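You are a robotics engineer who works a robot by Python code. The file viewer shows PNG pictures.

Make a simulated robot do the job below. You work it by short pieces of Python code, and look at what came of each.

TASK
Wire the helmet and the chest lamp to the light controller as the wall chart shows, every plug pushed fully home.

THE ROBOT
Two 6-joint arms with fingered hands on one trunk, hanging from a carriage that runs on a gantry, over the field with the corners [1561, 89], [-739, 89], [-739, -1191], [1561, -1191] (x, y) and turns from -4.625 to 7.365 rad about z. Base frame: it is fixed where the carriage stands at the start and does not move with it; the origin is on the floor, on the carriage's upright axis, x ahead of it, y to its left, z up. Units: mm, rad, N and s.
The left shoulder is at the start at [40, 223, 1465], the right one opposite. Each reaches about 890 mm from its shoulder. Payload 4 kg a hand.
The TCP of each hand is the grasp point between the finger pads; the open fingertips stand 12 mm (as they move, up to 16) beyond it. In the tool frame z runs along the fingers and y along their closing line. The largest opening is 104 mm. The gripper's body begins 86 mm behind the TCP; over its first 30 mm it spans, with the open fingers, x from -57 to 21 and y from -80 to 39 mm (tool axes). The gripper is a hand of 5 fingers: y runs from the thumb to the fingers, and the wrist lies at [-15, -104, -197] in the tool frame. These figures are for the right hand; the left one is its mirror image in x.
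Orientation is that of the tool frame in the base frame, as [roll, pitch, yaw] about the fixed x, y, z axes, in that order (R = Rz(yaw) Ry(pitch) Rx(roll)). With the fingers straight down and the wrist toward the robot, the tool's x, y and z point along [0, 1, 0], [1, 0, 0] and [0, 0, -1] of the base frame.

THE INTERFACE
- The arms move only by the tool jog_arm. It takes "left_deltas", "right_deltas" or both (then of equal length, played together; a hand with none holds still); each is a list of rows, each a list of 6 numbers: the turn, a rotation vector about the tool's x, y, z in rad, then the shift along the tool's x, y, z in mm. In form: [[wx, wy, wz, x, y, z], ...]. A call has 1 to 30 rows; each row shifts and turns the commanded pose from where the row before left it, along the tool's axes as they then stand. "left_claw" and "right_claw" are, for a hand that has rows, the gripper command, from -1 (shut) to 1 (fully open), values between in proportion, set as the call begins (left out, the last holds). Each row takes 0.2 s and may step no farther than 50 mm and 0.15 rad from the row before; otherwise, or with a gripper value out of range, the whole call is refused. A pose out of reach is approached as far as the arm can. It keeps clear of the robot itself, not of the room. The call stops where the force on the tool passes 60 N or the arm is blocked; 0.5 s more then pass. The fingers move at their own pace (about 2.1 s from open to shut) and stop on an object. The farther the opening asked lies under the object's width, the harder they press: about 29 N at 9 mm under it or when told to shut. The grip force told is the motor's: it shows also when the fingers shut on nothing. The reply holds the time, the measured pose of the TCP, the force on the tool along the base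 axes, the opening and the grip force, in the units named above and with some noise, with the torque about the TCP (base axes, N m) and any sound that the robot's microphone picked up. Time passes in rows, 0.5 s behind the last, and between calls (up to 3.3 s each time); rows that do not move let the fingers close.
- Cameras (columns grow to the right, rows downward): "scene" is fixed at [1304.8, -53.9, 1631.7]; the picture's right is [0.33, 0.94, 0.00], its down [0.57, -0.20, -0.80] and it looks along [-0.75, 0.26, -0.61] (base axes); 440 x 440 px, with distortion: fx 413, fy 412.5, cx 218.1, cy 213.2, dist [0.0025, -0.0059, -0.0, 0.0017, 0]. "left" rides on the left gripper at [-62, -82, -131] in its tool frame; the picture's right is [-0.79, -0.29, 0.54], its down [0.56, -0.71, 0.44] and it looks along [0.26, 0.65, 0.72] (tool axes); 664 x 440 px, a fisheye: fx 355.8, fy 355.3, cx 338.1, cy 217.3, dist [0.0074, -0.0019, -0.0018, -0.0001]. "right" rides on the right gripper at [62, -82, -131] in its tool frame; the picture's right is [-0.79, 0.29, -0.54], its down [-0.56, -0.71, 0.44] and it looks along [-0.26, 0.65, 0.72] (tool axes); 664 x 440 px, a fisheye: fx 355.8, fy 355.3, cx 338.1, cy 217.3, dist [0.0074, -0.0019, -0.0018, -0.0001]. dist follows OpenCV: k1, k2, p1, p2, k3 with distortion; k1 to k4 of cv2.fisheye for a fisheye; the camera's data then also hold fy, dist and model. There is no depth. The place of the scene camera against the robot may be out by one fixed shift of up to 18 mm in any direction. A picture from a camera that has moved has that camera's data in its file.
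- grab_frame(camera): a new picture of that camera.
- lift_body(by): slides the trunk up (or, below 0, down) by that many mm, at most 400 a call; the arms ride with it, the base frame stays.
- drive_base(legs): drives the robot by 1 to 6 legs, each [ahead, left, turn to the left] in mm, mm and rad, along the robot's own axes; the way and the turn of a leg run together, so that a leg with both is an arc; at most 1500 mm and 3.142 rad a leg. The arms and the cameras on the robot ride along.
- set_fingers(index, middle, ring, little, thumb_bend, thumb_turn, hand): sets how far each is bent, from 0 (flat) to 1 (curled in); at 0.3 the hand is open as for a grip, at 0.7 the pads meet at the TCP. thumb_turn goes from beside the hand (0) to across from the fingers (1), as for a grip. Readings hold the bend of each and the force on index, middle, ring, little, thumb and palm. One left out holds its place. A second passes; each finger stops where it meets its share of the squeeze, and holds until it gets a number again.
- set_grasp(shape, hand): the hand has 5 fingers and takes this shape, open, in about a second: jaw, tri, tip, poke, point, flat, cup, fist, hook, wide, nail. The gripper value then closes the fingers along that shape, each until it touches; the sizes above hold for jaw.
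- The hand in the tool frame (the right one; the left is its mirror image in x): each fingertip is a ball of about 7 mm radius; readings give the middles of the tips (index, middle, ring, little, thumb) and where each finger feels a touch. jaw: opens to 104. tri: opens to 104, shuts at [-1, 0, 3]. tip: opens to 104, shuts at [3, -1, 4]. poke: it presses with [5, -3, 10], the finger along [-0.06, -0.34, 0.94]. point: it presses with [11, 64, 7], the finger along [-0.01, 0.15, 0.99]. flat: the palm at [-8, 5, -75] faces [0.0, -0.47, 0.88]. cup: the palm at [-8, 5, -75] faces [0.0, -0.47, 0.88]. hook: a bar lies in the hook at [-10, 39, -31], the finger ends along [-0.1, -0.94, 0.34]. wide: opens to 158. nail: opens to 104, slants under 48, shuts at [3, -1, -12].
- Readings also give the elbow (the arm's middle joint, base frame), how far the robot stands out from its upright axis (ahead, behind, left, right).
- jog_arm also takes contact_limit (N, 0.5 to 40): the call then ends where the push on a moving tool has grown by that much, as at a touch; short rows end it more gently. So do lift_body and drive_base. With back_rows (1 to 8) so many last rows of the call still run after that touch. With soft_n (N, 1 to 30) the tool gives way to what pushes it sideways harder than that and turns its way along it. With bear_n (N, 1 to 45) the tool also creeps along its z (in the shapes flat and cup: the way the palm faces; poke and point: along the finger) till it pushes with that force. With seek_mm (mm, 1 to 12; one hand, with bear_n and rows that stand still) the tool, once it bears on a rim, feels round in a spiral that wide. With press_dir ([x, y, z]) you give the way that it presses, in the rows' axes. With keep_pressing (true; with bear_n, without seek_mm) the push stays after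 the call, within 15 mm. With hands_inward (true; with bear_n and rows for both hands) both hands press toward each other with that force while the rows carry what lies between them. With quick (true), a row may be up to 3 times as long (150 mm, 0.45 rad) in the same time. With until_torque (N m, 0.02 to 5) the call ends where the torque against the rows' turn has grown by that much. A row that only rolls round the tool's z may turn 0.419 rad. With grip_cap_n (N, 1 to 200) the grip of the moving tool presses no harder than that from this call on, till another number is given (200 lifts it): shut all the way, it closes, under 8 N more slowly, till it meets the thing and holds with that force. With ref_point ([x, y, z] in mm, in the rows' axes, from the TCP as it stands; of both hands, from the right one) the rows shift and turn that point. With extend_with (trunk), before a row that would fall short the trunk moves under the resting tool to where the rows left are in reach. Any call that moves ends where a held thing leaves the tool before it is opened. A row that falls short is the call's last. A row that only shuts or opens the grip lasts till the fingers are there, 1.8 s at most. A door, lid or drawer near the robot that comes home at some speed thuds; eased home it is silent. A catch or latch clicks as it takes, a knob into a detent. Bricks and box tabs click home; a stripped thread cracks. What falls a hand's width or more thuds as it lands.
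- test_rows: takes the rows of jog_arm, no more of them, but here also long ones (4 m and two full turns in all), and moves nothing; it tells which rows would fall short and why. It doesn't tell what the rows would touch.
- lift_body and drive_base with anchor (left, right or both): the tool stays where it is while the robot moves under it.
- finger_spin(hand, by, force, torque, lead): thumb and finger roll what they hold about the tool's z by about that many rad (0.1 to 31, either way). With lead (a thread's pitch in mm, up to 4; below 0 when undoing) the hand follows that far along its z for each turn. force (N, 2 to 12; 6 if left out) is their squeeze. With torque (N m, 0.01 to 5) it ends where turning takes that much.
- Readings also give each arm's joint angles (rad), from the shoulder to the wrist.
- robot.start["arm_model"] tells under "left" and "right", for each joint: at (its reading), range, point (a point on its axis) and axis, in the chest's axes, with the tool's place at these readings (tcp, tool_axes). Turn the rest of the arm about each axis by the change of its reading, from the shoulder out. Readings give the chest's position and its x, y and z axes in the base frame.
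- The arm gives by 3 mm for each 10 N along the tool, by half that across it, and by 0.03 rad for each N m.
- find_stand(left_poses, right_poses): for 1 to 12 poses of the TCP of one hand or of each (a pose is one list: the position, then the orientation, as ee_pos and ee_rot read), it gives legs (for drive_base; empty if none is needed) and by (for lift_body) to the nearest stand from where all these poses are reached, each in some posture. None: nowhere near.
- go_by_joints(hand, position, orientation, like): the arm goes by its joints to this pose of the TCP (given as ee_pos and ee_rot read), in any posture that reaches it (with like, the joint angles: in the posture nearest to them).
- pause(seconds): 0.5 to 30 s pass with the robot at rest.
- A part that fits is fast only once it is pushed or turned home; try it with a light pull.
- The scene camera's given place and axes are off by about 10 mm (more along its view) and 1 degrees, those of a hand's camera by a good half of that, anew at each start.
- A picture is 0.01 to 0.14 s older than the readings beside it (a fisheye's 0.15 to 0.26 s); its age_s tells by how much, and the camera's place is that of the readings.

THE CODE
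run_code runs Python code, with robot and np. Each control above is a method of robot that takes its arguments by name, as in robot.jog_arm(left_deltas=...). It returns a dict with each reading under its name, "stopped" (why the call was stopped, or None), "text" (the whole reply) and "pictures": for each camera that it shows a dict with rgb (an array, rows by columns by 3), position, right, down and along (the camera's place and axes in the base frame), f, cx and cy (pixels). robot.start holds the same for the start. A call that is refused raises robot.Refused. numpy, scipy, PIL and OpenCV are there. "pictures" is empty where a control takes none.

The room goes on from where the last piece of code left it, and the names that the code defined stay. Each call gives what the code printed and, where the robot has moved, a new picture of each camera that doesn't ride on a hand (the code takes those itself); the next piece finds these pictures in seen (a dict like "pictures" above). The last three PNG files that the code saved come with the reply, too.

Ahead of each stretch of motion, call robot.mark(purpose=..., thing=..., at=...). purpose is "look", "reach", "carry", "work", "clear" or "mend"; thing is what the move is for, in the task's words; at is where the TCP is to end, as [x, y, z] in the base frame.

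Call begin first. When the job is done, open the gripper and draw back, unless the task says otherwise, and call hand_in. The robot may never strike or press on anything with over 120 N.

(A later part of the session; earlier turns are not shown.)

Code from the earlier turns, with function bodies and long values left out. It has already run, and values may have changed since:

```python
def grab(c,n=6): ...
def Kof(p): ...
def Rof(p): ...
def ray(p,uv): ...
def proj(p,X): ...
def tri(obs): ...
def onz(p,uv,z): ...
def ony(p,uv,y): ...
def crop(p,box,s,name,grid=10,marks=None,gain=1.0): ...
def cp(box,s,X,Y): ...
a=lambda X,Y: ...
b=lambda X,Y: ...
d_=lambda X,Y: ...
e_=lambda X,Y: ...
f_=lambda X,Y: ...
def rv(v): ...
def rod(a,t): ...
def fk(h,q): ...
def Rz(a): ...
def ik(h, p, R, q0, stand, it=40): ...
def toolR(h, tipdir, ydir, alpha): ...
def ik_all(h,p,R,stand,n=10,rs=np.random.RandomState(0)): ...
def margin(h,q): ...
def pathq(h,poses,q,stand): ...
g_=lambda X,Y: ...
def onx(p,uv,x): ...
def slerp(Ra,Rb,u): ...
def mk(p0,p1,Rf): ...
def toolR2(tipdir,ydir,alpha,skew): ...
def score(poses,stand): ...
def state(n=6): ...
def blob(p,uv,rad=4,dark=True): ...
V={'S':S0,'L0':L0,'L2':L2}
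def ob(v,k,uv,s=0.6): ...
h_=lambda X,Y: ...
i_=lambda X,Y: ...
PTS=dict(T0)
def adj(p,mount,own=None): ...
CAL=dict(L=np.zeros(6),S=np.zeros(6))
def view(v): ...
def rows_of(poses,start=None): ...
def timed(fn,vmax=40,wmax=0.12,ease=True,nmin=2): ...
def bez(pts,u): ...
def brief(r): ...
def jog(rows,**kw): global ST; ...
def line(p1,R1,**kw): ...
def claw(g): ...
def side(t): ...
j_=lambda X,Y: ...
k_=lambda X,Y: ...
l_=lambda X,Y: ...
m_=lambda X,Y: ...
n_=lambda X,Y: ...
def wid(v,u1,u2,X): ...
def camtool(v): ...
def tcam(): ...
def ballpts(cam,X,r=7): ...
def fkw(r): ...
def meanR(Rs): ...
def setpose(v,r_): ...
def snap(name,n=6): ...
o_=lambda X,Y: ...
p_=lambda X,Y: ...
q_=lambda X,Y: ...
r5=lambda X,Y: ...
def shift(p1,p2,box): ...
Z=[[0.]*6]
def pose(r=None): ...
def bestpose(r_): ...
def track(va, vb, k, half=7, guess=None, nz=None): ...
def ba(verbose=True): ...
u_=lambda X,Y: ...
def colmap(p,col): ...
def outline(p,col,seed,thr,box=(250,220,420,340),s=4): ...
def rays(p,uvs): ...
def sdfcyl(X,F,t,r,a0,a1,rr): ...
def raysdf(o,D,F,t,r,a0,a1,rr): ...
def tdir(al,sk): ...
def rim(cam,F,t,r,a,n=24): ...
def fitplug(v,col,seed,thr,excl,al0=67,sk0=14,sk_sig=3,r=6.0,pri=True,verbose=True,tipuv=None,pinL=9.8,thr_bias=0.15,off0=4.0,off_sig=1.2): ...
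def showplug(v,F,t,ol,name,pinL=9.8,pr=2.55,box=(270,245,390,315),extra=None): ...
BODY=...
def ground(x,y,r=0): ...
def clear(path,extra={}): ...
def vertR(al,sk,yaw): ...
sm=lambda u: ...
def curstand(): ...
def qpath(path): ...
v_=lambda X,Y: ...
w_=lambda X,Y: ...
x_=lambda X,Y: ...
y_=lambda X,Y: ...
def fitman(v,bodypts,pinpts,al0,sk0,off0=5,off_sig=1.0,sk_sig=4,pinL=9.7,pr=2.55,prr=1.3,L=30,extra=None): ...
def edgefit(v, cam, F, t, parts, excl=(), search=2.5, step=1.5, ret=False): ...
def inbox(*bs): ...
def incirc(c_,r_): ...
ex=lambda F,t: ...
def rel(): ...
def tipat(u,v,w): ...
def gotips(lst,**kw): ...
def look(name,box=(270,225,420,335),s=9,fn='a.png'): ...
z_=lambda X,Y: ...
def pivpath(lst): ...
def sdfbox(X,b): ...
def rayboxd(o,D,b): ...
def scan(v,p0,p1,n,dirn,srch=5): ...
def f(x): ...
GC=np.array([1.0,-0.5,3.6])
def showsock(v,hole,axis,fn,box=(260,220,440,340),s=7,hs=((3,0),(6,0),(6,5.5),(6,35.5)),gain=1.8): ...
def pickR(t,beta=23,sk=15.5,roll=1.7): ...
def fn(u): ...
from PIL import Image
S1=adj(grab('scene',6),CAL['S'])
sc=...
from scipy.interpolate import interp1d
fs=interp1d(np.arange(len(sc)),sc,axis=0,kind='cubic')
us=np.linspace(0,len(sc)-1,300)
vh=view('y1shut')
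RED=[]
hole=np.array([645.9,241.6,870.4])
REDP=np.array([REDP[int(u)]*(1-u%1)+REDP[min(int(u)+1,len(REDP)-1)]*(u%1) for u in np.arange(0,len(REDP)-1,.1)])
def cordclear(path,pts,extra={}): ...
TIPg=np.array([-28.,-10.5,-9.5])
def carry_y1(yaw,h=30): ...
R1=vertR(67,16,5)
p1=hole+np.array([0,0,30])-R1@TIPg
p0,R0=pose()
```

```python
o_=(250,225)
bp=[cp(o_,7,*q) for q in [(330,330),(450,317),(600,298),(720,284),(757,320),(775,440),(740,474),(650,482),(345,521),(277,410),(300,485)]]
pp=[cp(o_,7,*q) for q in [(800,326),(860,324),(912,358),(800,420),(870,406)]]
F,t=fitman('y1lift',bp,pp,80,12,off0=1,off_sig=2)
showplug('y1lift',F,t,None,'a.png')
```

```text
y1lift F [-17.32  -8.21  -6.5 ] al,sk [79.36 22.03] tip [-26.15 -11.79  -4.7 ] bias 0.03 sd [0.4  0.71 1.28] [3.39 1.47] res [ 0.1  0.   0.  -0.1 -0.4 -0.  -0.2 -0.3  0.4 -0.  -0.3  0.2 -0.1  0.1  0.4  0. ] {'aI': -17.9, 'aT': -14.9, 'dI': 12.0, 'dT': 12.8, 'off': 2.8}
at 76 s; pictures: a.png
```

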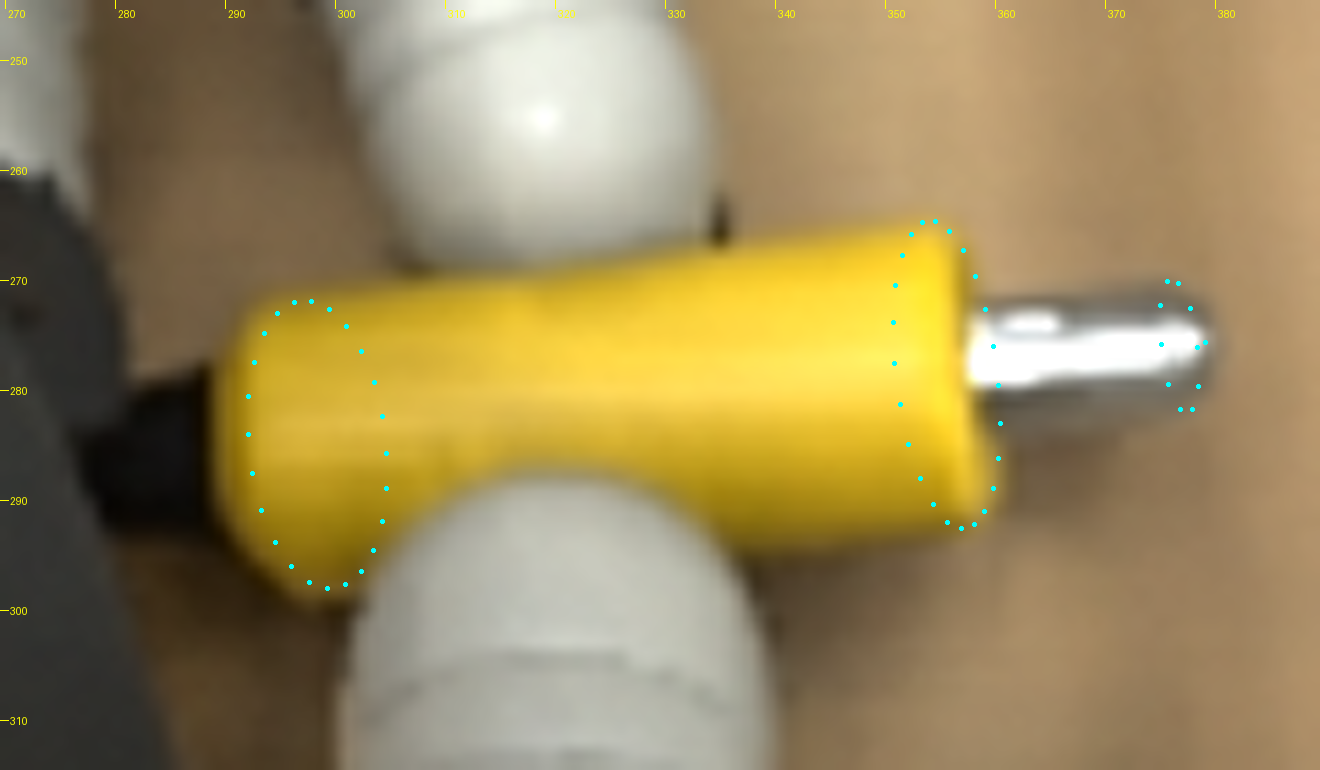

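```python
p0,R0=pose()
TIPg=np.array([-27.5,-11.,-8.])
yaw=5
R1=vertR(67,18,yaw);p1=hole+np.array([6,-4,28])-R1@TIPg
pts=[p0,p0+np.array([8,0,80]),p1+np.array([35,-110,50]),p1+np.array([40,-10,14]),p1]
fn=lambda u:(bez(pts,u),slerp(R0,R1,sm(np.clip((u-.04)/0.86,0,1))))
path=timed(fn,vmax=24,wmax=0.10,ease=True)
print(len(path));qpath(path);print(clear(path,{'tip':(tuple(TIPg),3)}));print(cordclear(path,REDP,{'thumbT':((-1,-13,-13),7)}))
print(robot.test_rows(left_deltas=rows_of(path))['text'][:600])
```

```text
20
margin 0.29 sv 0.12 n 20 [-0.14  0.03  1.69  1.13 -0.25 -2.2 ] max dq [0.04 0.07 0.09 0.24 0.12 0.25]
{'cam': (np.float64(34.6), 19), 'thumbIP': (np.float64(38.3), 0), 'thumbB': (np.float64(77.2), 19), 'idxPIP': (np.float64(43.9), 0), 'idxDIP': (np.float64(28.4), 0), 'ring': (np.float64(31.5), 0), 'little': (np.float64(36.0), 0), 'littleM': (np.float64(66.3), 0), 'wrist': (np.float64(84.8), 19), 'cuff': (np.float64(91.0), 19), 'tip': (np.float64(25.4), 19)}
{'cam': (np.float64(73.4), 19), 'thumbIP': (np.float64(-3.7), 19), 'thumbB': (np.float64(37.6), 19), 'idxPIP': (np.float64(70.5), 19), 'idxDIP': (np.float64(59.5), 19), 'ring': (np.float64(54.7), 19), 'little': (np.float64(62.5), 19), 'littleM': (np.float64(81.0), 19), 'wrist': (np.float64(110.5), 19), 'cuff': (np.float64(73.1), 19), 'thumbT': (np.float64(22.1), 19)}
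every row is in reach
left fingertips at the last pose, as now bent (base frame): [[664.0, 245.0, 924.0], [649.0, 210.0, 951.0], [642.0, 209.0, 968.0], [634.0, 208.0, 983.0], [640.0, 242.0, 924.0]]
at 76 s; pictures: scene
```

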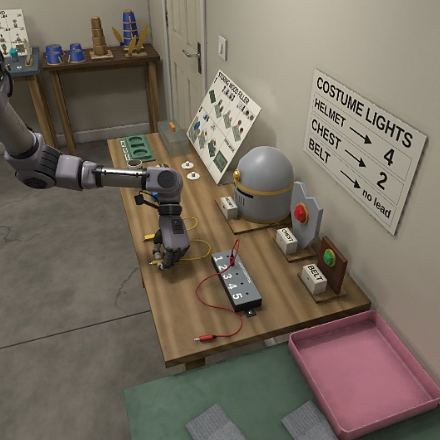

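```python
robot.mark(purpose='carry',thing='yellow lead controller plug to socket 4',at=p1.round(0).tolist())
r=jog(rows_of(path)+Z*2)
snap('y1look')
Image.fromarray(np.clip(V['y1look']['rgb']*1.3,0,255).astype(np.uint8)).save('b.png')
showsock('y1look',hole,(0,0,1),'a.png',box=(270,225,450,335),s=7,hs=((3,0),),gain=1.6)
```

```text
{'stopped': None, 'time_s': 80.6, 'left_ee_pos': [652.4, 257.0, 922.8], 'left_ee_rot': [2.516, -1.062, 2.352], 'left_wrist_force': [-0.1, -0.3, -1.1], 'left_wrist_torque': [-0.01, 0.01, -0.01], 'left_finger_gap': 7.2, 'left_finger_force': 2.9, 'left_finger forces': [2.9, 0.1, 0.0, 0.1, 2.9, 0.1], 'left_joint angles': [-0.145, 0.024, 0.0, 1.689, 1.094, -0.251, -2.171], 'chest position': [716.7, -329.5, 1422.9]} tips [-7.7, 8.5, -11.9] [-0.6, -13.7, -13.4]
EXTRA ['left_mean force: [0.16, -0.17, -0.37]', 'left_touch: [[-4.8, 3.4, -12.8], -, -, -, [-1.1, -7.8, -12.4]]', 'right_mean force: [0.21, -0.03, 0.3]', "left joints allow a turn about the tool's z of: [1.222, 0.0]"]
at 81 s; pictures: scene, b.png, a.png
```

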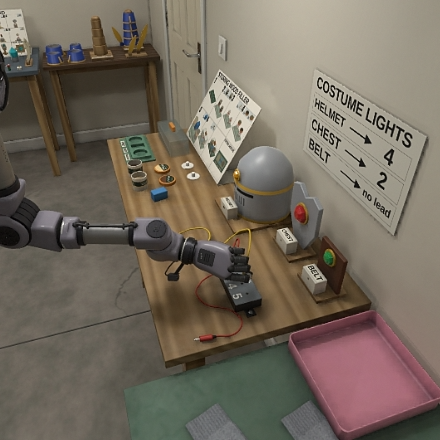

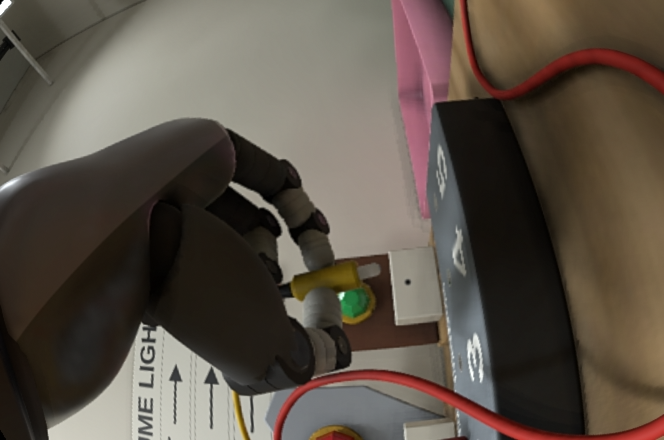

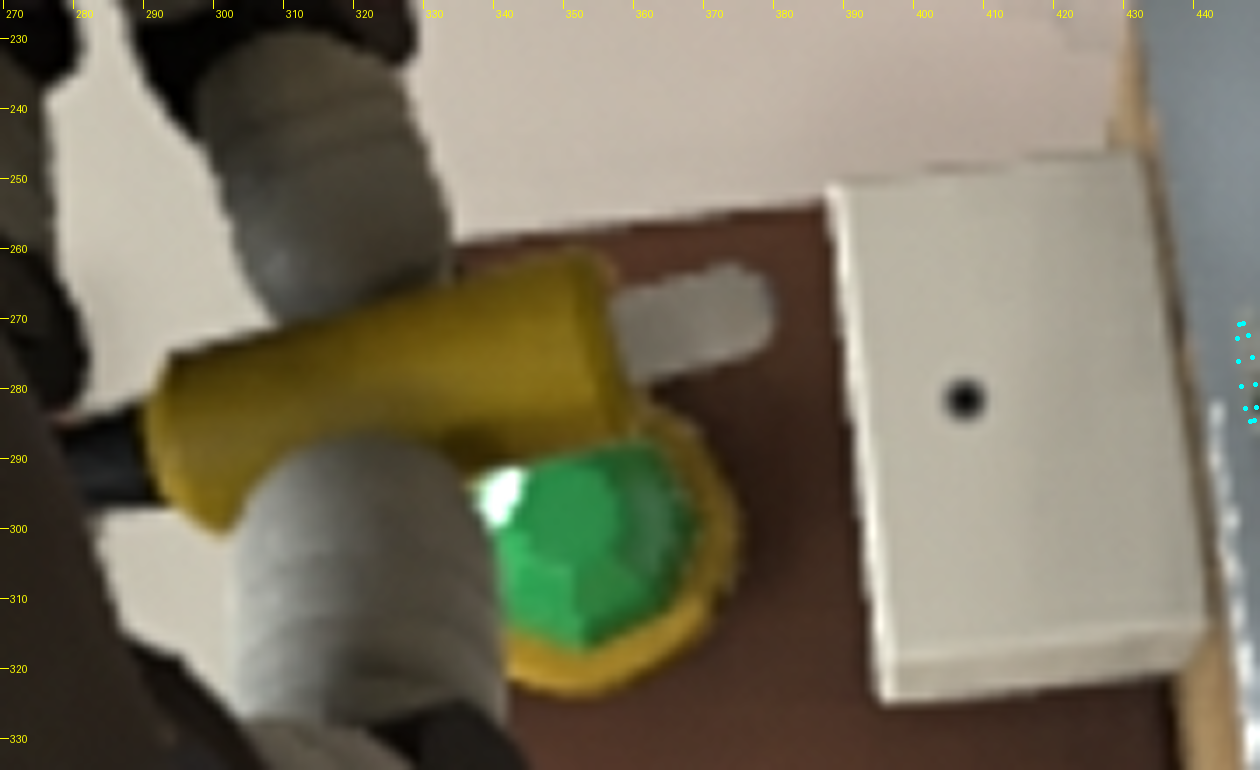

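```python
o_=(270,225)
bp=[cp(o_,7,*q) for q in [(200,346),(270,325),(470,272),(560,250),(612,280),(645,420),(600,450),(500,475),(220,535),(146,425),(170,500)]]
pp=[cp(o_,7,*q) for q in [(650,282),(710,266),(776,305),(660,380),(730,362)]]
F,t=fitman('y1look',bp,pp,88,14,off0=2.5,off_sig=2)
showplug('y1look',F,t,None,'a.png')
hs=[np.array([540.6+35.1*i,241.6,870.4]) for i in (2,3,4)]
m=np.concatenate([rim(view('y1look'),h_,np.array([1e-4,0,1.]),3,0,8) for h_ in hs]+[proj(view('y1look'),[PTS['beS']])])
crop(V['y1look'],(395,170,485,385),6,'b.png',gain=1.6,marks=m)
print(blob(V['y1look'],(407,281.5),5,True),proj(view('y1look'),[PTS['beS']]),proj(view('y1look'),hs))
p,R=pose();print('tip world',p+R@(F+t*9.7),'dir',R@t)
```

```text
y1look F [-18.63  -6.72  -7.5 ] al,sk [83.64 16.45] tip [-27.88  -9.45  -6.42] bias -0.2 sd [0.33 0.55 0.96] [2.38 1.18] res [-0.1  0.1  0.1 -0.  -0.5 -0.   0.   0.1  0.  -0.  -0.1  0.2  0.2  0.2  0.2  0.2] {'aI': -15.2, 'aT': -15.9, 'dI': 11.8, 'dT': 12.5, 'off': 3.4}
(np.float64(407.4207431276548), np.float64(281.64658771241983)) [[406.96 281.82]] [[459.02 362.48]
 [447.62 277.71]
 [434.49 203.24]]
tip world [653.06 239.5  898.56] dir [ 0.05 -0.29 -0.96]
at 81 s; pictures: a.png, b.png
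```

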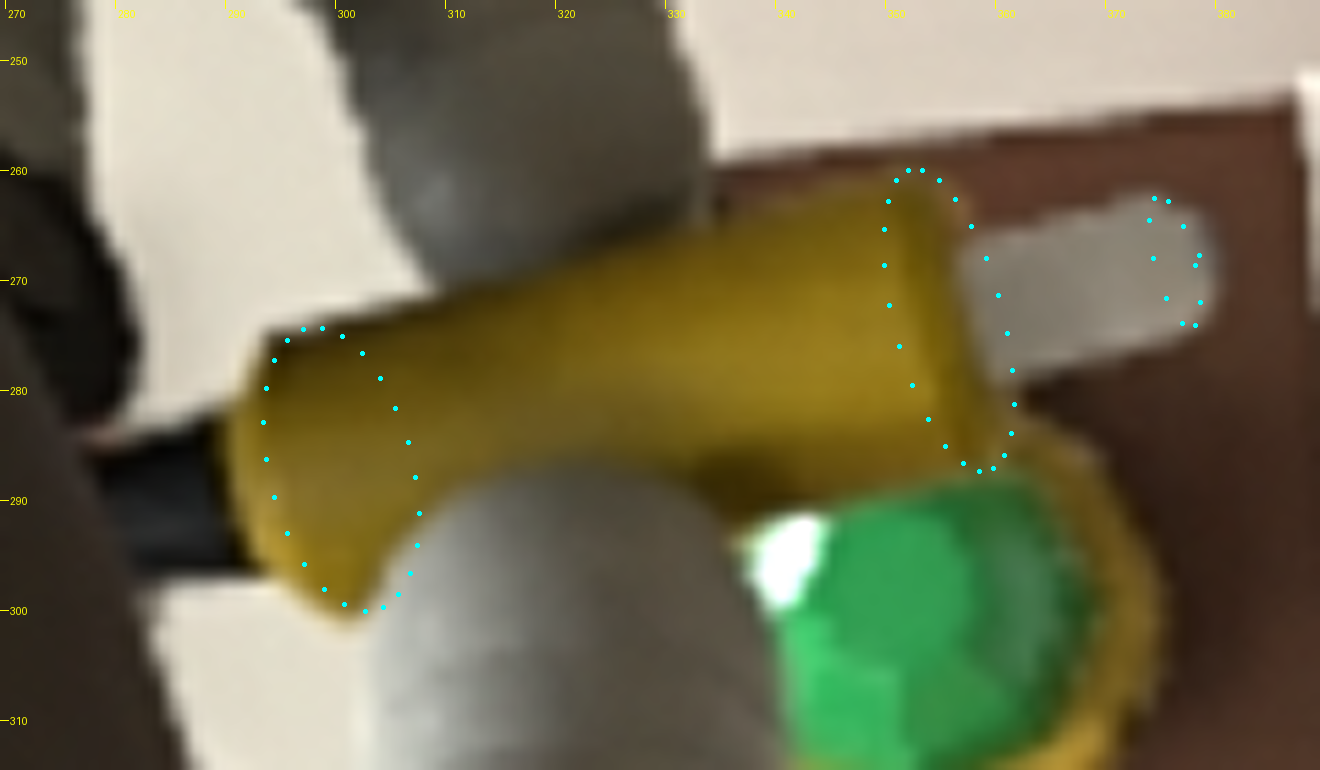

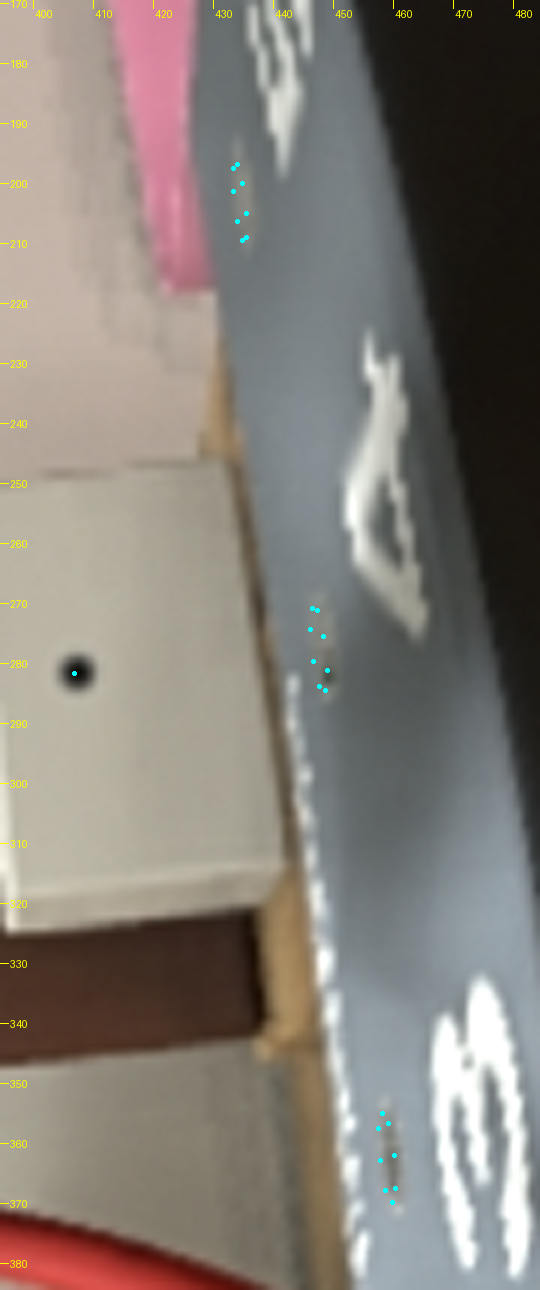

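```python
TIP=F+t*9.7+np.array([0.25,0.3,0.5]);tt=t.copy();PV=F-t*15.5+np.array([0.25,0.3,0.5])
yf=np.array([np.cos(np.radians(yaw)),np.sin(np.radians(yaw)),0]);zf=np.cross([0,0,1.],yf)
p,R=pose();dw=R@tt;print(rel(),dw@zf,dw@yf,dw[2])
robot.mark(purpose='work',thing='yellow lead controller plug into socket 4',at=(hole+np.array([0,0,-3])-R@TIP).round(0).tolist())
r=gotips([(2.2,3.5,20),(2.5,0.8,12),(2.0,0,6),(1.5,0,3.5)])
print(rel())
look('y1a',box=(280,235,430,325),s=9)
```

```text
[-2.12  7.16 28.27] -0.29078183231003385 0.028602499730430025 -0.9563617636687436
{'stopped': None, 'time_s': 82.0, 'left_ee_pos': [643.4, 258.8, 897.4], 'left_ee_rot': [2.52, -1.062, 2.348], 'left_wrist_force': [-0.1, 0.2, 0.8], 'left_wrist_torque': [-0.04, -0.01, 0.01], 'left_finger_gap': 7.0, 'left_finger_force': 3.0, 'left_finger forces': [2.9, 0.0, 0.0, 0.0, 3.0, 0.0], 'left_joint angles': [-0.122, 0.082, 0.0, 1.599, 1.408, -0.227, -2.433], 'chest position': [716.7, -329.4, 1422.9]} tips [-7.7, 8.5, -11.9] [0.4, -13.2, -12.8]
EXTRA ['left_mean force: [0.12, -0.44, -0.03]', 'left_touch: [[-4.9, 3.0, -11.5], -, -, -, [-2.4, -8.1, -13.7]]', 'right_mean force: [-0.32, -0.03, 0.17]', "left joints allow a turn about the tool's z of: [0.0, 0.0]"]
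[ 0.74 -0.4   2.87]
at 82 s; pictures: scene, a.png
```

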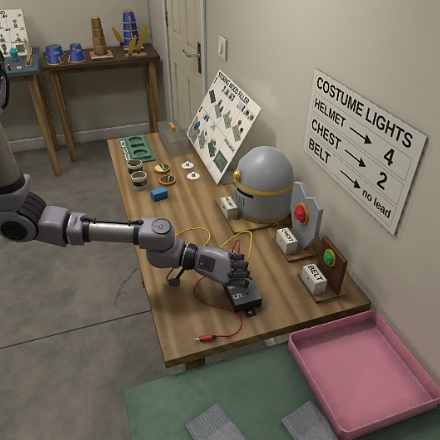

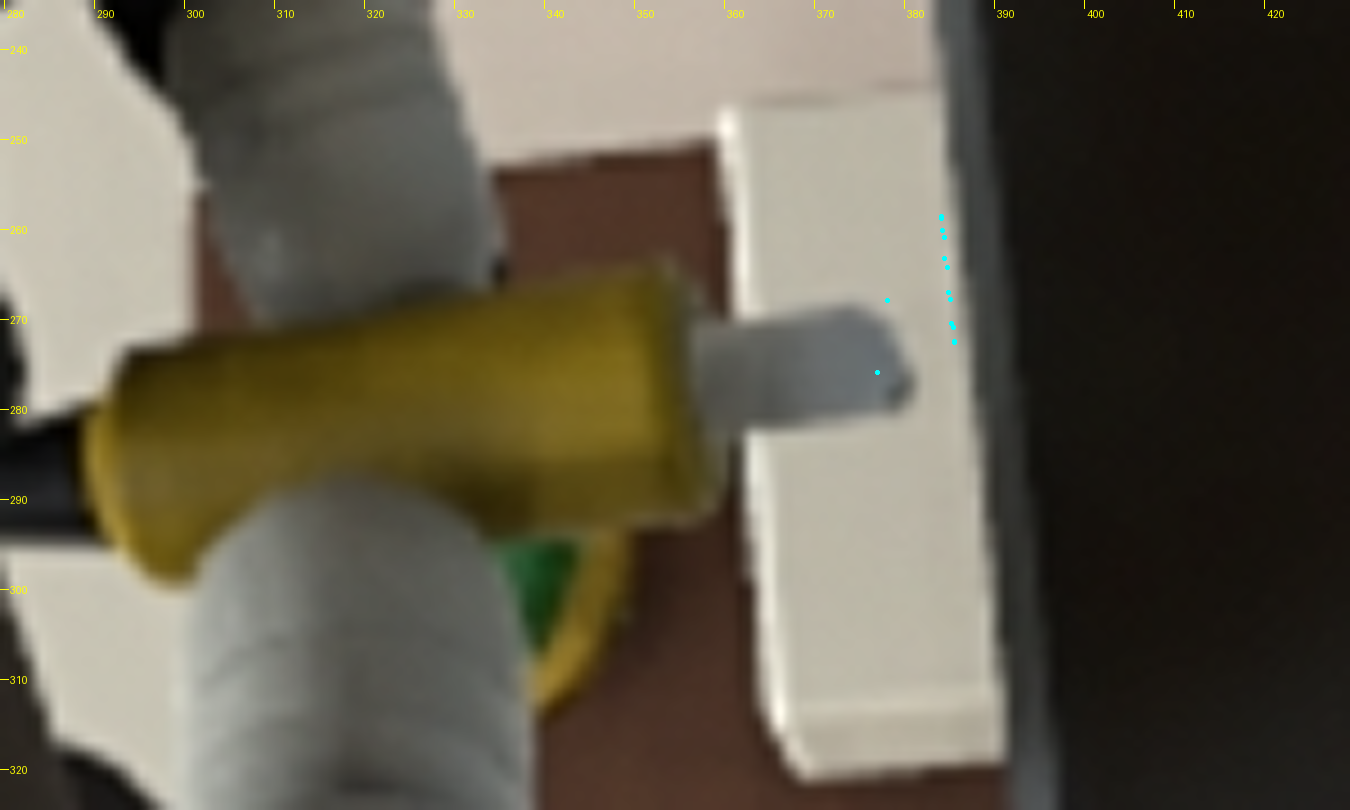

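```python
o_=(280,235)
bp=[cp(o_,9,*q) for q in [(170,343),(240,333),(480,282),(560,270),(650,259),(700,300),(728,470),(690,517),(600,526),(520,535),(180,589),(85,450),(115,545)]]
pp=[cp(o_,9,*q) for q in [(730,322),(820,309),(870,310),(897,338),(913,385),(790,427),(860,417)]]
F,t=fitman('y1a',bp,pp,86,20,off0=3,off_sig=2)
showplug('y1a',F,t,None,'a.png')
Image.fromarray(np.clip(V['y1a']['rgb']*1.3,0,255).astype(np.uint8)).save('b.png')
S2=adj(grab('scene',6),CAL['S']);crop(S2,(170,200,290,320),8,'c.png',gain=1.3)
```

```text
y1a F [-17.07  -7.06  -5.53] al,sk [79.31 19.84] tip [-26.03 -10.29  -3.73] bias -0.11 sd [0.39 0.66 1.18] [2.62 1.14] res [-0.1 -0.1  0.4  0.4  0.2 -0.2 -0.   0.1 -0.1 -0.2  0.3  0.1 -0.1  0.  -0.1 -0.3  0.   0.6  0.   0.1] {'aI': -15.0, 'aT': -15.4, 'dI': 12.0, 'dT': 12.5, 'off': 4.1}
at 82 s; pictures: a.png, b.png, c.png
```

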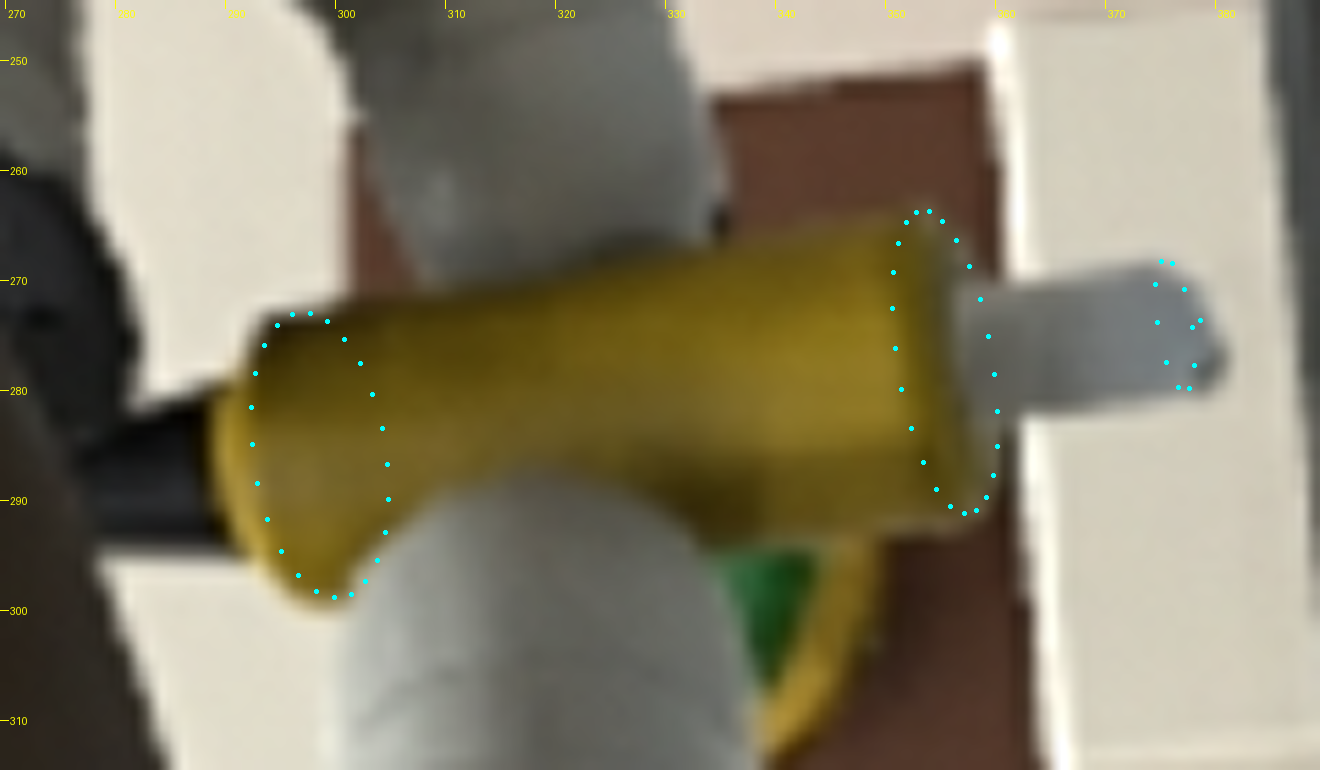

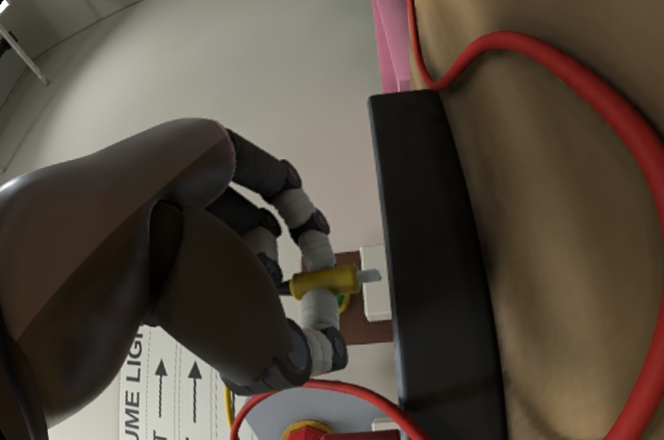

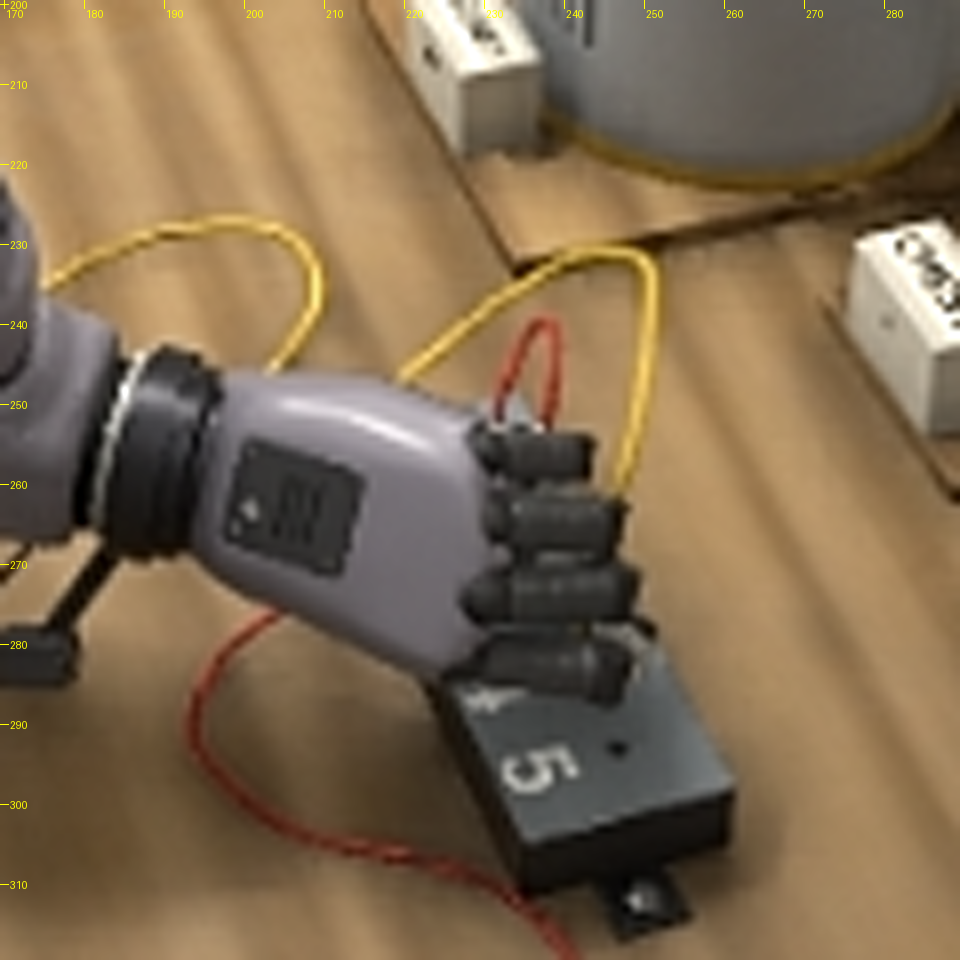

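```python
def aprior(a,s_): return lambda F,t:[(np.degrees(np.arccos(t[2]))-a)/s_]
for a in (79,82,85,88):
    F_,t_=fitman('y1a',bp,pp,a,20,off0=4,off_sig=1.5,pinL=10.1,extra=aprior(a,1))
    TIP=F_+t_*10.1;print('   rel',rel())
F,t=fitman('y1a',bp,pp,82,20,off0=4,off_sig=1.5,pinL=10.1,extra=aprior(83,2.5))
TIP=F+t*10.1;tt=t.copy();PV=F-t*15.2
p,R=pose();dw=R@tt;print(rel(),dw@zf,dw@yf,dw[2],'cam',p+R@np.array([-67,-95,-146.]))
```

```text
y1a F [-16.89  -6.9   -5.31] al,sk [79.19 19.85] tip [-26.22 -10.27  -3.41] bias -0.1 sd [0.33 0.43 0.68] [0.96 0.63] res [-0.1 -0.1  0.5  0.4  0.2 -0.1  0.1  0.1 -0.1 -0.2  0.4  0.  -0.1  0.1 -0.  -0.4 -0.3  0.3  0.   0.1] {'aI': -14.9, 'aT': -15.3, 'dI': 12.0, 'dT': 12.7, 'off': 4.3}
   rel [ 3.44 -1.91  2.79]
y1a F [-17.    -7.32  -6.18] al,sk [81.84 20.86] tip [-26.34 -10.88  -4.74] bias -0.12 sd [0.34 0.46 0.73] [0.93 0.6 ] res [-0.  -0.1  0.4  0.3  0.1 -0.1  0.1  0.1 -0.1 -0.2  0.3  0.1 -0.  -0.  -0.1 -0.4 -0.1  0.5  0.   0.1] {'aI': -15.0, 'aT': -15.0, 'dI': 12.0, 'dT': 12.5, 'off': 4.1}
   rel [ 2.09 -2.45  3.03]
y1a F [-17.15  -7.76  -7.06] al,sk [84.18 21.71] tip [-26.48 -11.47  -6.04] bias -0.15 sd [0.4  0.58 0.93] [1.24 0.66] res [-0.  -0.1  0.4  0.3  0.1 -0.1  0.1  0.1 -0.1 -0.2  0.3  0.2  0.1 -0.1 -0.2 -0.3  0.1  0.7 -0.   0. ] {'aI': -15.2, 'aT': -14.8, 'dI': 12.1, 'dT': 12.3, 'off': 3.8}
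   rel [ 0.77 -2.97  3.25]
y1a F [-17.26  -8.06  -7.65] al,sk [85.6  22.21] tip [-26.59 -11.86  -6.88] bias -0.16 sd [0.49 0.78 1.3 ] [2.19 0.92] res [-0.  -0.1  0.3  0.2  0.1 -0.1  0.1  0.1 -0.2 -0.3  0.3  0.3  0.2 -0.1 -0.3 -0.2  0.2  0.8 -0.   0. ] {'aI': -15.4, 'aT': -14.8, 'dI': 12.1, 'dT': 12.1, 'off': 3.6}
   rel [-0.08 -3.3   3.39]
y1a F [-17.    -7.32  -6.19] al,sk [81.86 20.87] tip [-26.34 -10.88  -4.76] bias -0.12 sd [0.35 0.54 0.92] [1.8  0.83] res [-0.  -0.1  0.4  0.3  0.1 -0.1  0.1  0.1 -0.1 -0.2  0.3  0.1 -0.  -0.  -0.1 -0.4 -0.1  0.5  0.   0.1] {'aI': -15.0, 'aT': -15.0, 'dI': 12.0, 'dT': 12.5, 'off': 4.1}
[ 2.08 -2.46  3.03] -0.2620797973866533 -0.048181043259832954 -0.9638427085744661 cam [590.11  82.71 870.02]
at 82 s; pictures: none, as the robot has not moved
```

```python
r=gotips([(1.0,-0.5,2.5),(0.6,0.3,1.2)])
print(rel())
look('y1b',box=(280,235,430,325),s=9)
```

```text
{'stopped': None, 'time_s': 82.9, 'left_ee_pos': [648.5, 258.7, 894.6], 'left_ee_rot': [2.522, -1.06, 2.346], 'left_wrist_force': [-0.4, -0.7, -0.4], 'left_wrist_torque': [0.02, 0.01, 0.04], 'left_finger_gap': 7.0, 'left_finger_force': 2.7, 'left_finger forces': [3.0, 0.1, 0.0, 0.0, 3.0, 0.1], 'left_joint angles': [-0.119, 0.08, 0.0, 1.588, 1.44, -0.227, -2.468], 'chest position': [716.7, -329.5, 1422.9]} tips [-7.7, 8.5, -11.9] [0.4, -13.2, -12.8]
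EXTRA ['left_mean force: [0.0, 0.08, 0.01]', 'left_touch: [[-4.8, 3.0, -12.2], -, -, -, [-1.8, -8.0, -12.7]]', 'right_mean force: [0.01, 0.41, -0.04]', "left joints allow a turn about the tool's z of: [0.0, 0.0]"]
[1.2  1.32 0.15]
at 83 s; pictures: scene, a.png
```

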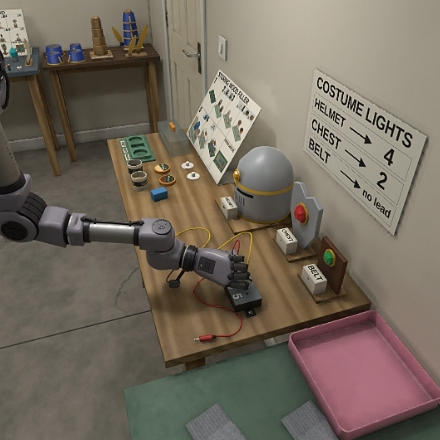

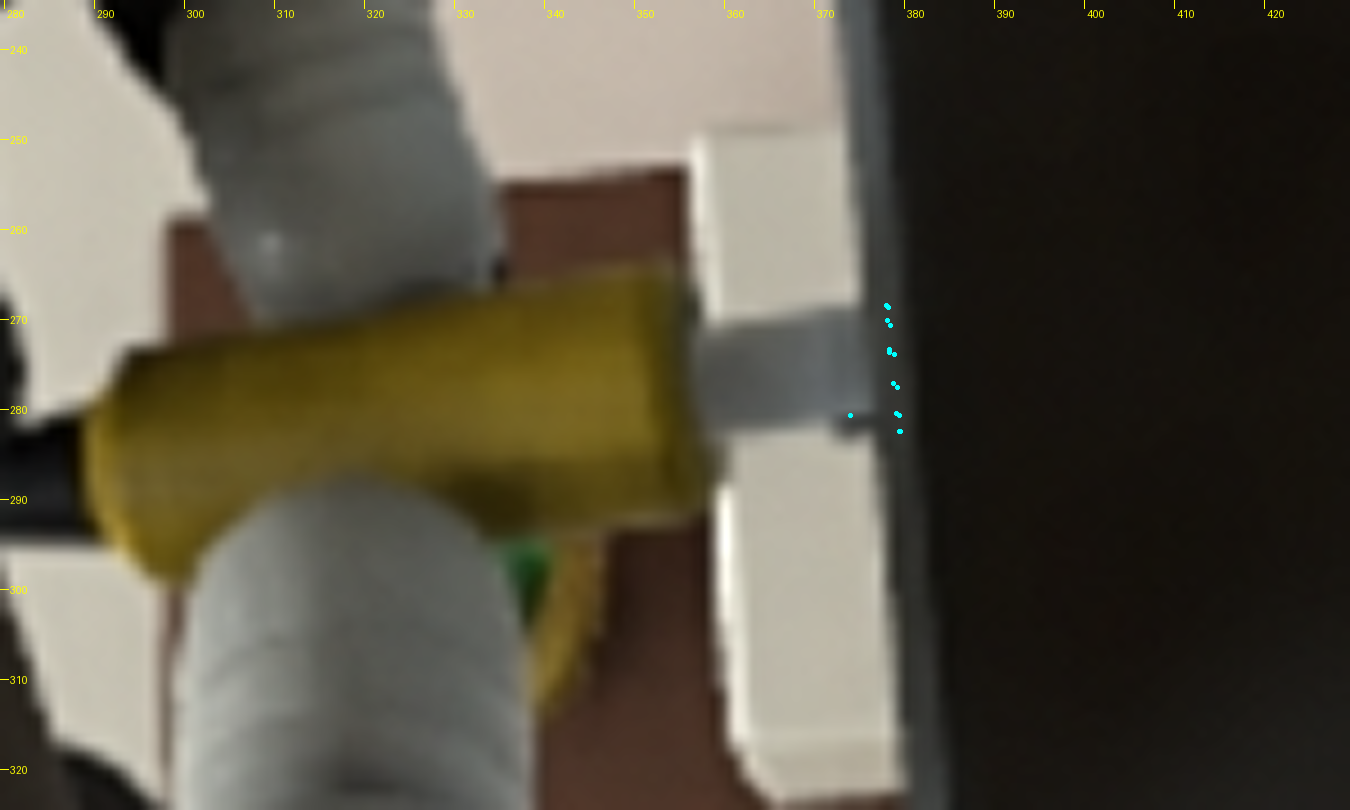

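```python
r=gotips([(0.4,0.7,-0.6),(-0.1,0.4,-1.6)])
print(rel())
look('y1c',box=(280,235,430,325),s=9)
```

```text
{'stopped': None, 'time_s': 83.8, 'left_ee_pos': [647.0, 257.4, 896.1], 'left_ee_rot': [2.52, -1.062, 2.348], 'left_wrist_force': [0.8, -1.6, 0.0], 'left_wrist_torque': [-0.02, -0.01, 0.0], 'left_finger_gap': 7.0, 'left_finger_force': 2.9, 'left_finger forces': [2.9, 0.0, 0.1, 0.0, 3.0, 0.1], 'left_joint angles': [-0.122, 0.08, 0.0, 1.592, 1.44, -0.227, -2.468], 'chest position': [716.7, -329.5, 1422.9]} tips [-7.7, 8.5, -11.9] [0.4, -13.2, -12.8]
EXTRA ['left_mean force: [0.41, -0.32, -0.34]', 'left_touch: [[-5.7, 2.5, -11.8], -, -, -, [-2.5, -7.7, -12.9]]', 'right_mean force: [0.04, -0.18, -0.37]', "left joints allow a turn about the tool's z of: [0.0, 0.0]"]
[0.22 0.43 1.14]
at 84 s; pictures: scene, a.png
```

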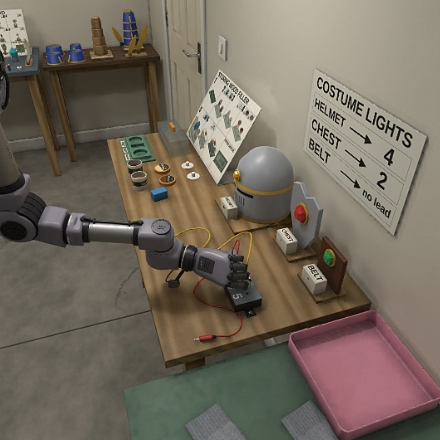

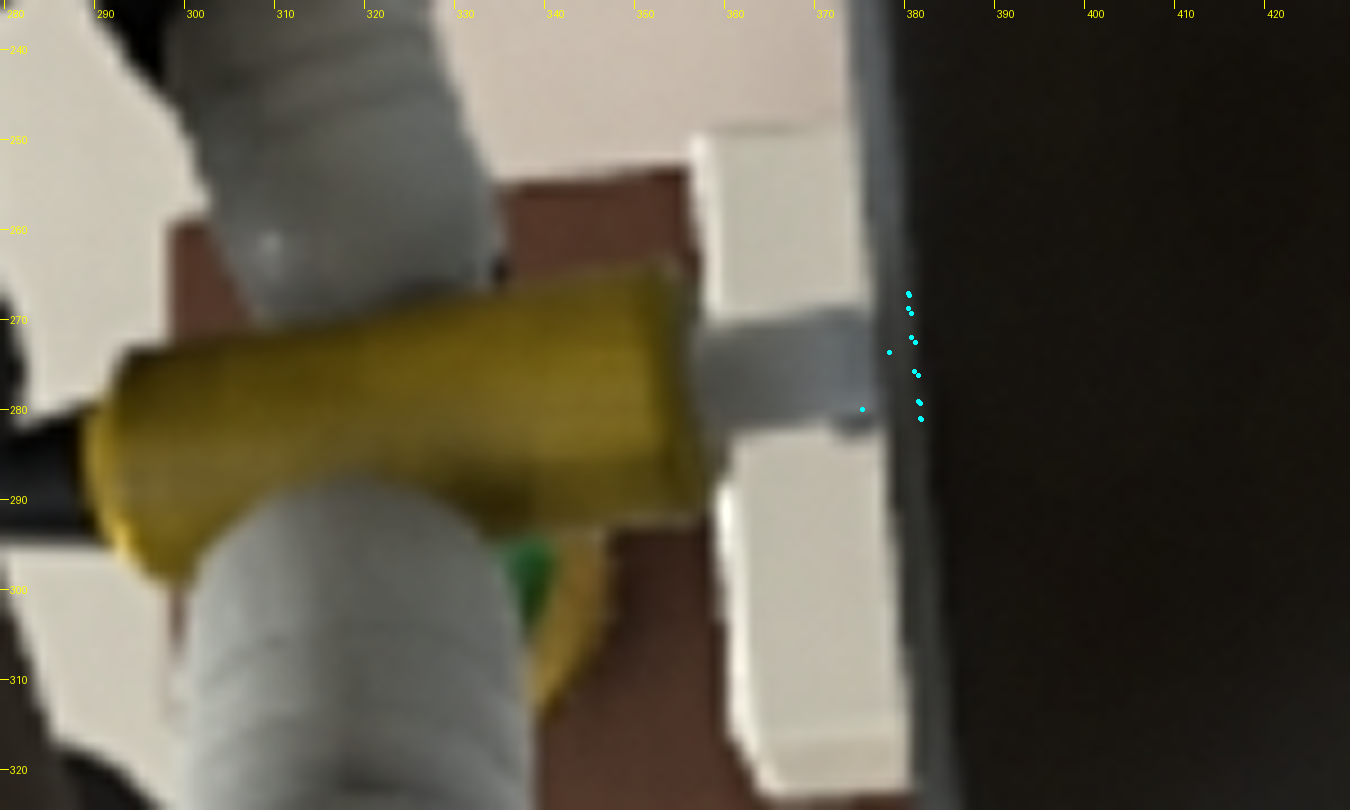

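```python
r=gotips([(0.0,0.35,0.0),(-0.3,0.3,-1.0),(-0.6,0.3,-2.0)])
print(rel())
look('y1d',box=(280,235,430,325),s=9)
```

```text
{'stopped': None, 'time_s': 85.3, 'left_ee_pos': [646.8, 255.9, 891.2], 'left_ee_rot': [2.52, -1.062, 2.348], 'left_wrist_force': [-0.1, -0.2, 2.1], 'left_wrist_torque': [-0.03, 0.0, 0.0], 'left_finger_gap': 5.8, 'left_finger_force': 6.8, 'left_finger forces': [5.1, 0.0, 0.0, 0.1, 5.2, 0.0], 'left_joint angles': [-0.124, 0.089, 0.0, 1.581, 1.497, -0.225, -2.519], 'chest position': [716.6, -329.3, 1422.9]} tips [-7.7, 8.5, -11.9] [0.0, -13.0, -13.2]
EXTRA ['left_mean force: [-0.31, 0.34, 2.78]', 'left_touch: [[-5.1, 3.1, -12.5], -, -, -, [-1.0, -6.7, -13.1]]', 'right_mean force: [0.1, 0.04, -0.01]', "left joints allow a turn about the tool's z of: [0.0, 0.0]"]
[-1.32 -0.65 -3.45]
at 85 s; pictures: scene, a.png
```

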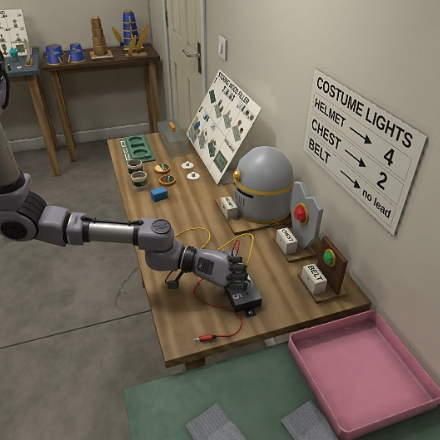

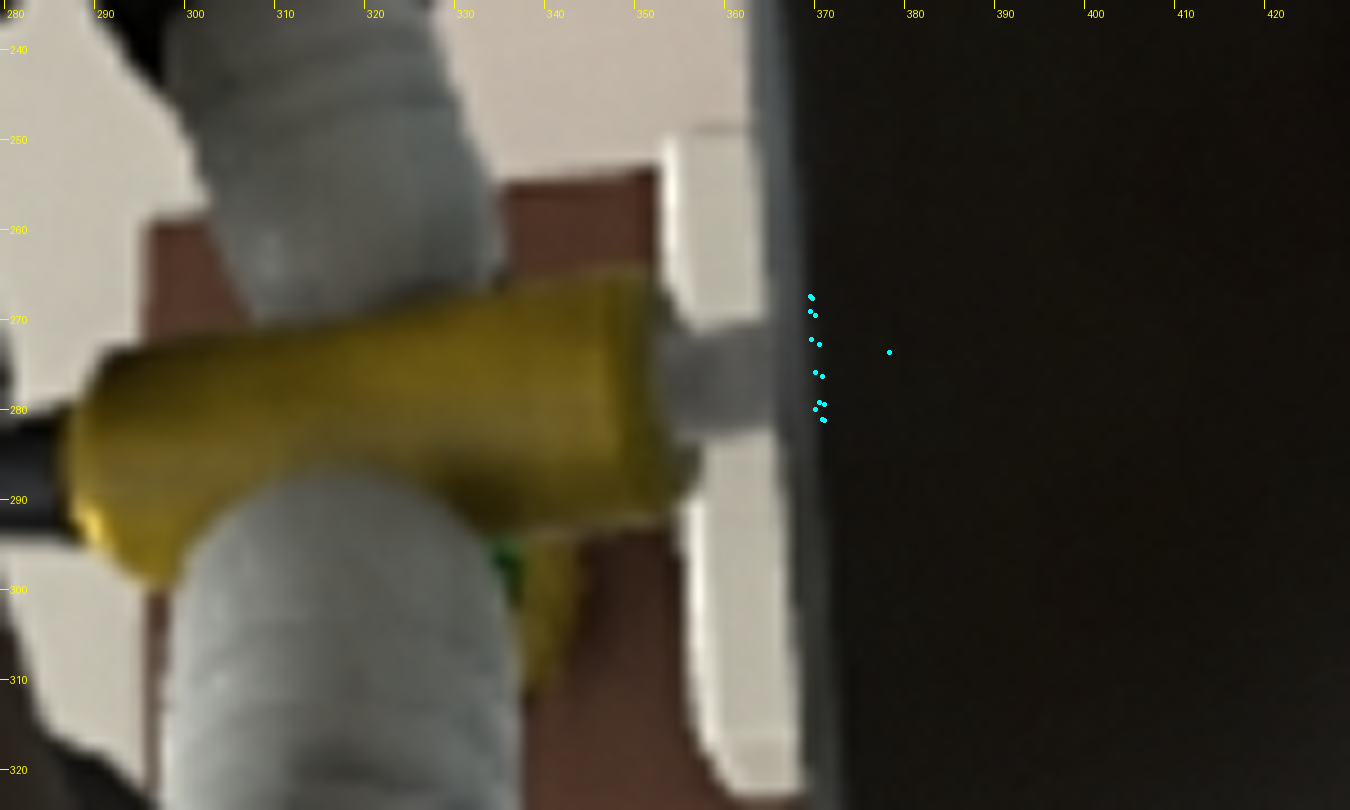

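```python
def relp(X):
    p,R=pose();d=p+R@X-hole;return np.array([d@zf,d@yf,d[2]])
q=relp(PV);print(q)
p,Rn=pose();P0=p+Rn@PV
du=-q[0]+0.3;dv=-q[1]
r=jog(rows_of(pivpath([(du*k,dv*k,0.3*k,0) for k in (.25,.5,.75,1)]))+Z*2)
print(relp(PV))
look('y1e',box=(280,235,430,325),s=9)
```

```text
[ 5.31  0.59 20.93]
{'stopped': None, 'time_s': 86.8, 'left_ee_pos': [645.7, 251.3, 892.2], 'left_ee_rot': [2.52, -1.062, 2.348], 'left_wrist_force': [-0.8, -0.5, 2.3], 'left_wrist_torque': [0.0, -0.02, 0.04], 'left_finger_gap': 5.9, 'left_finger_force': 2.6, 'left_finger forces': [3.7, 0.0, 0.0, 0.1, 3.6, 0.0], 'left_joint angles': [-0.136, 0.086, 0.0, 1.593, 1.494, -0.225, -2.517], 'chest position': [716.6, -329.4, 1422.9]} tips [-7.7, 8.5, -11.9] [0.0, -13.0, -13.2]
EXTRA ['left_mean force: [-0.17, 0.4, 1.37]', 'left_touch: [[-5.3, 2.9, -11.2], -, -, -, [-0.4, -7.1, -10.8]]', 'right_mean force: [-0.2, 0.19, 0.17]', "left joints allow a turn about the tool's z of: [0.0, 0.0]"]
[ 0.74 -0.17 21.41]
at 87 s; pictures: scene, a.png
```

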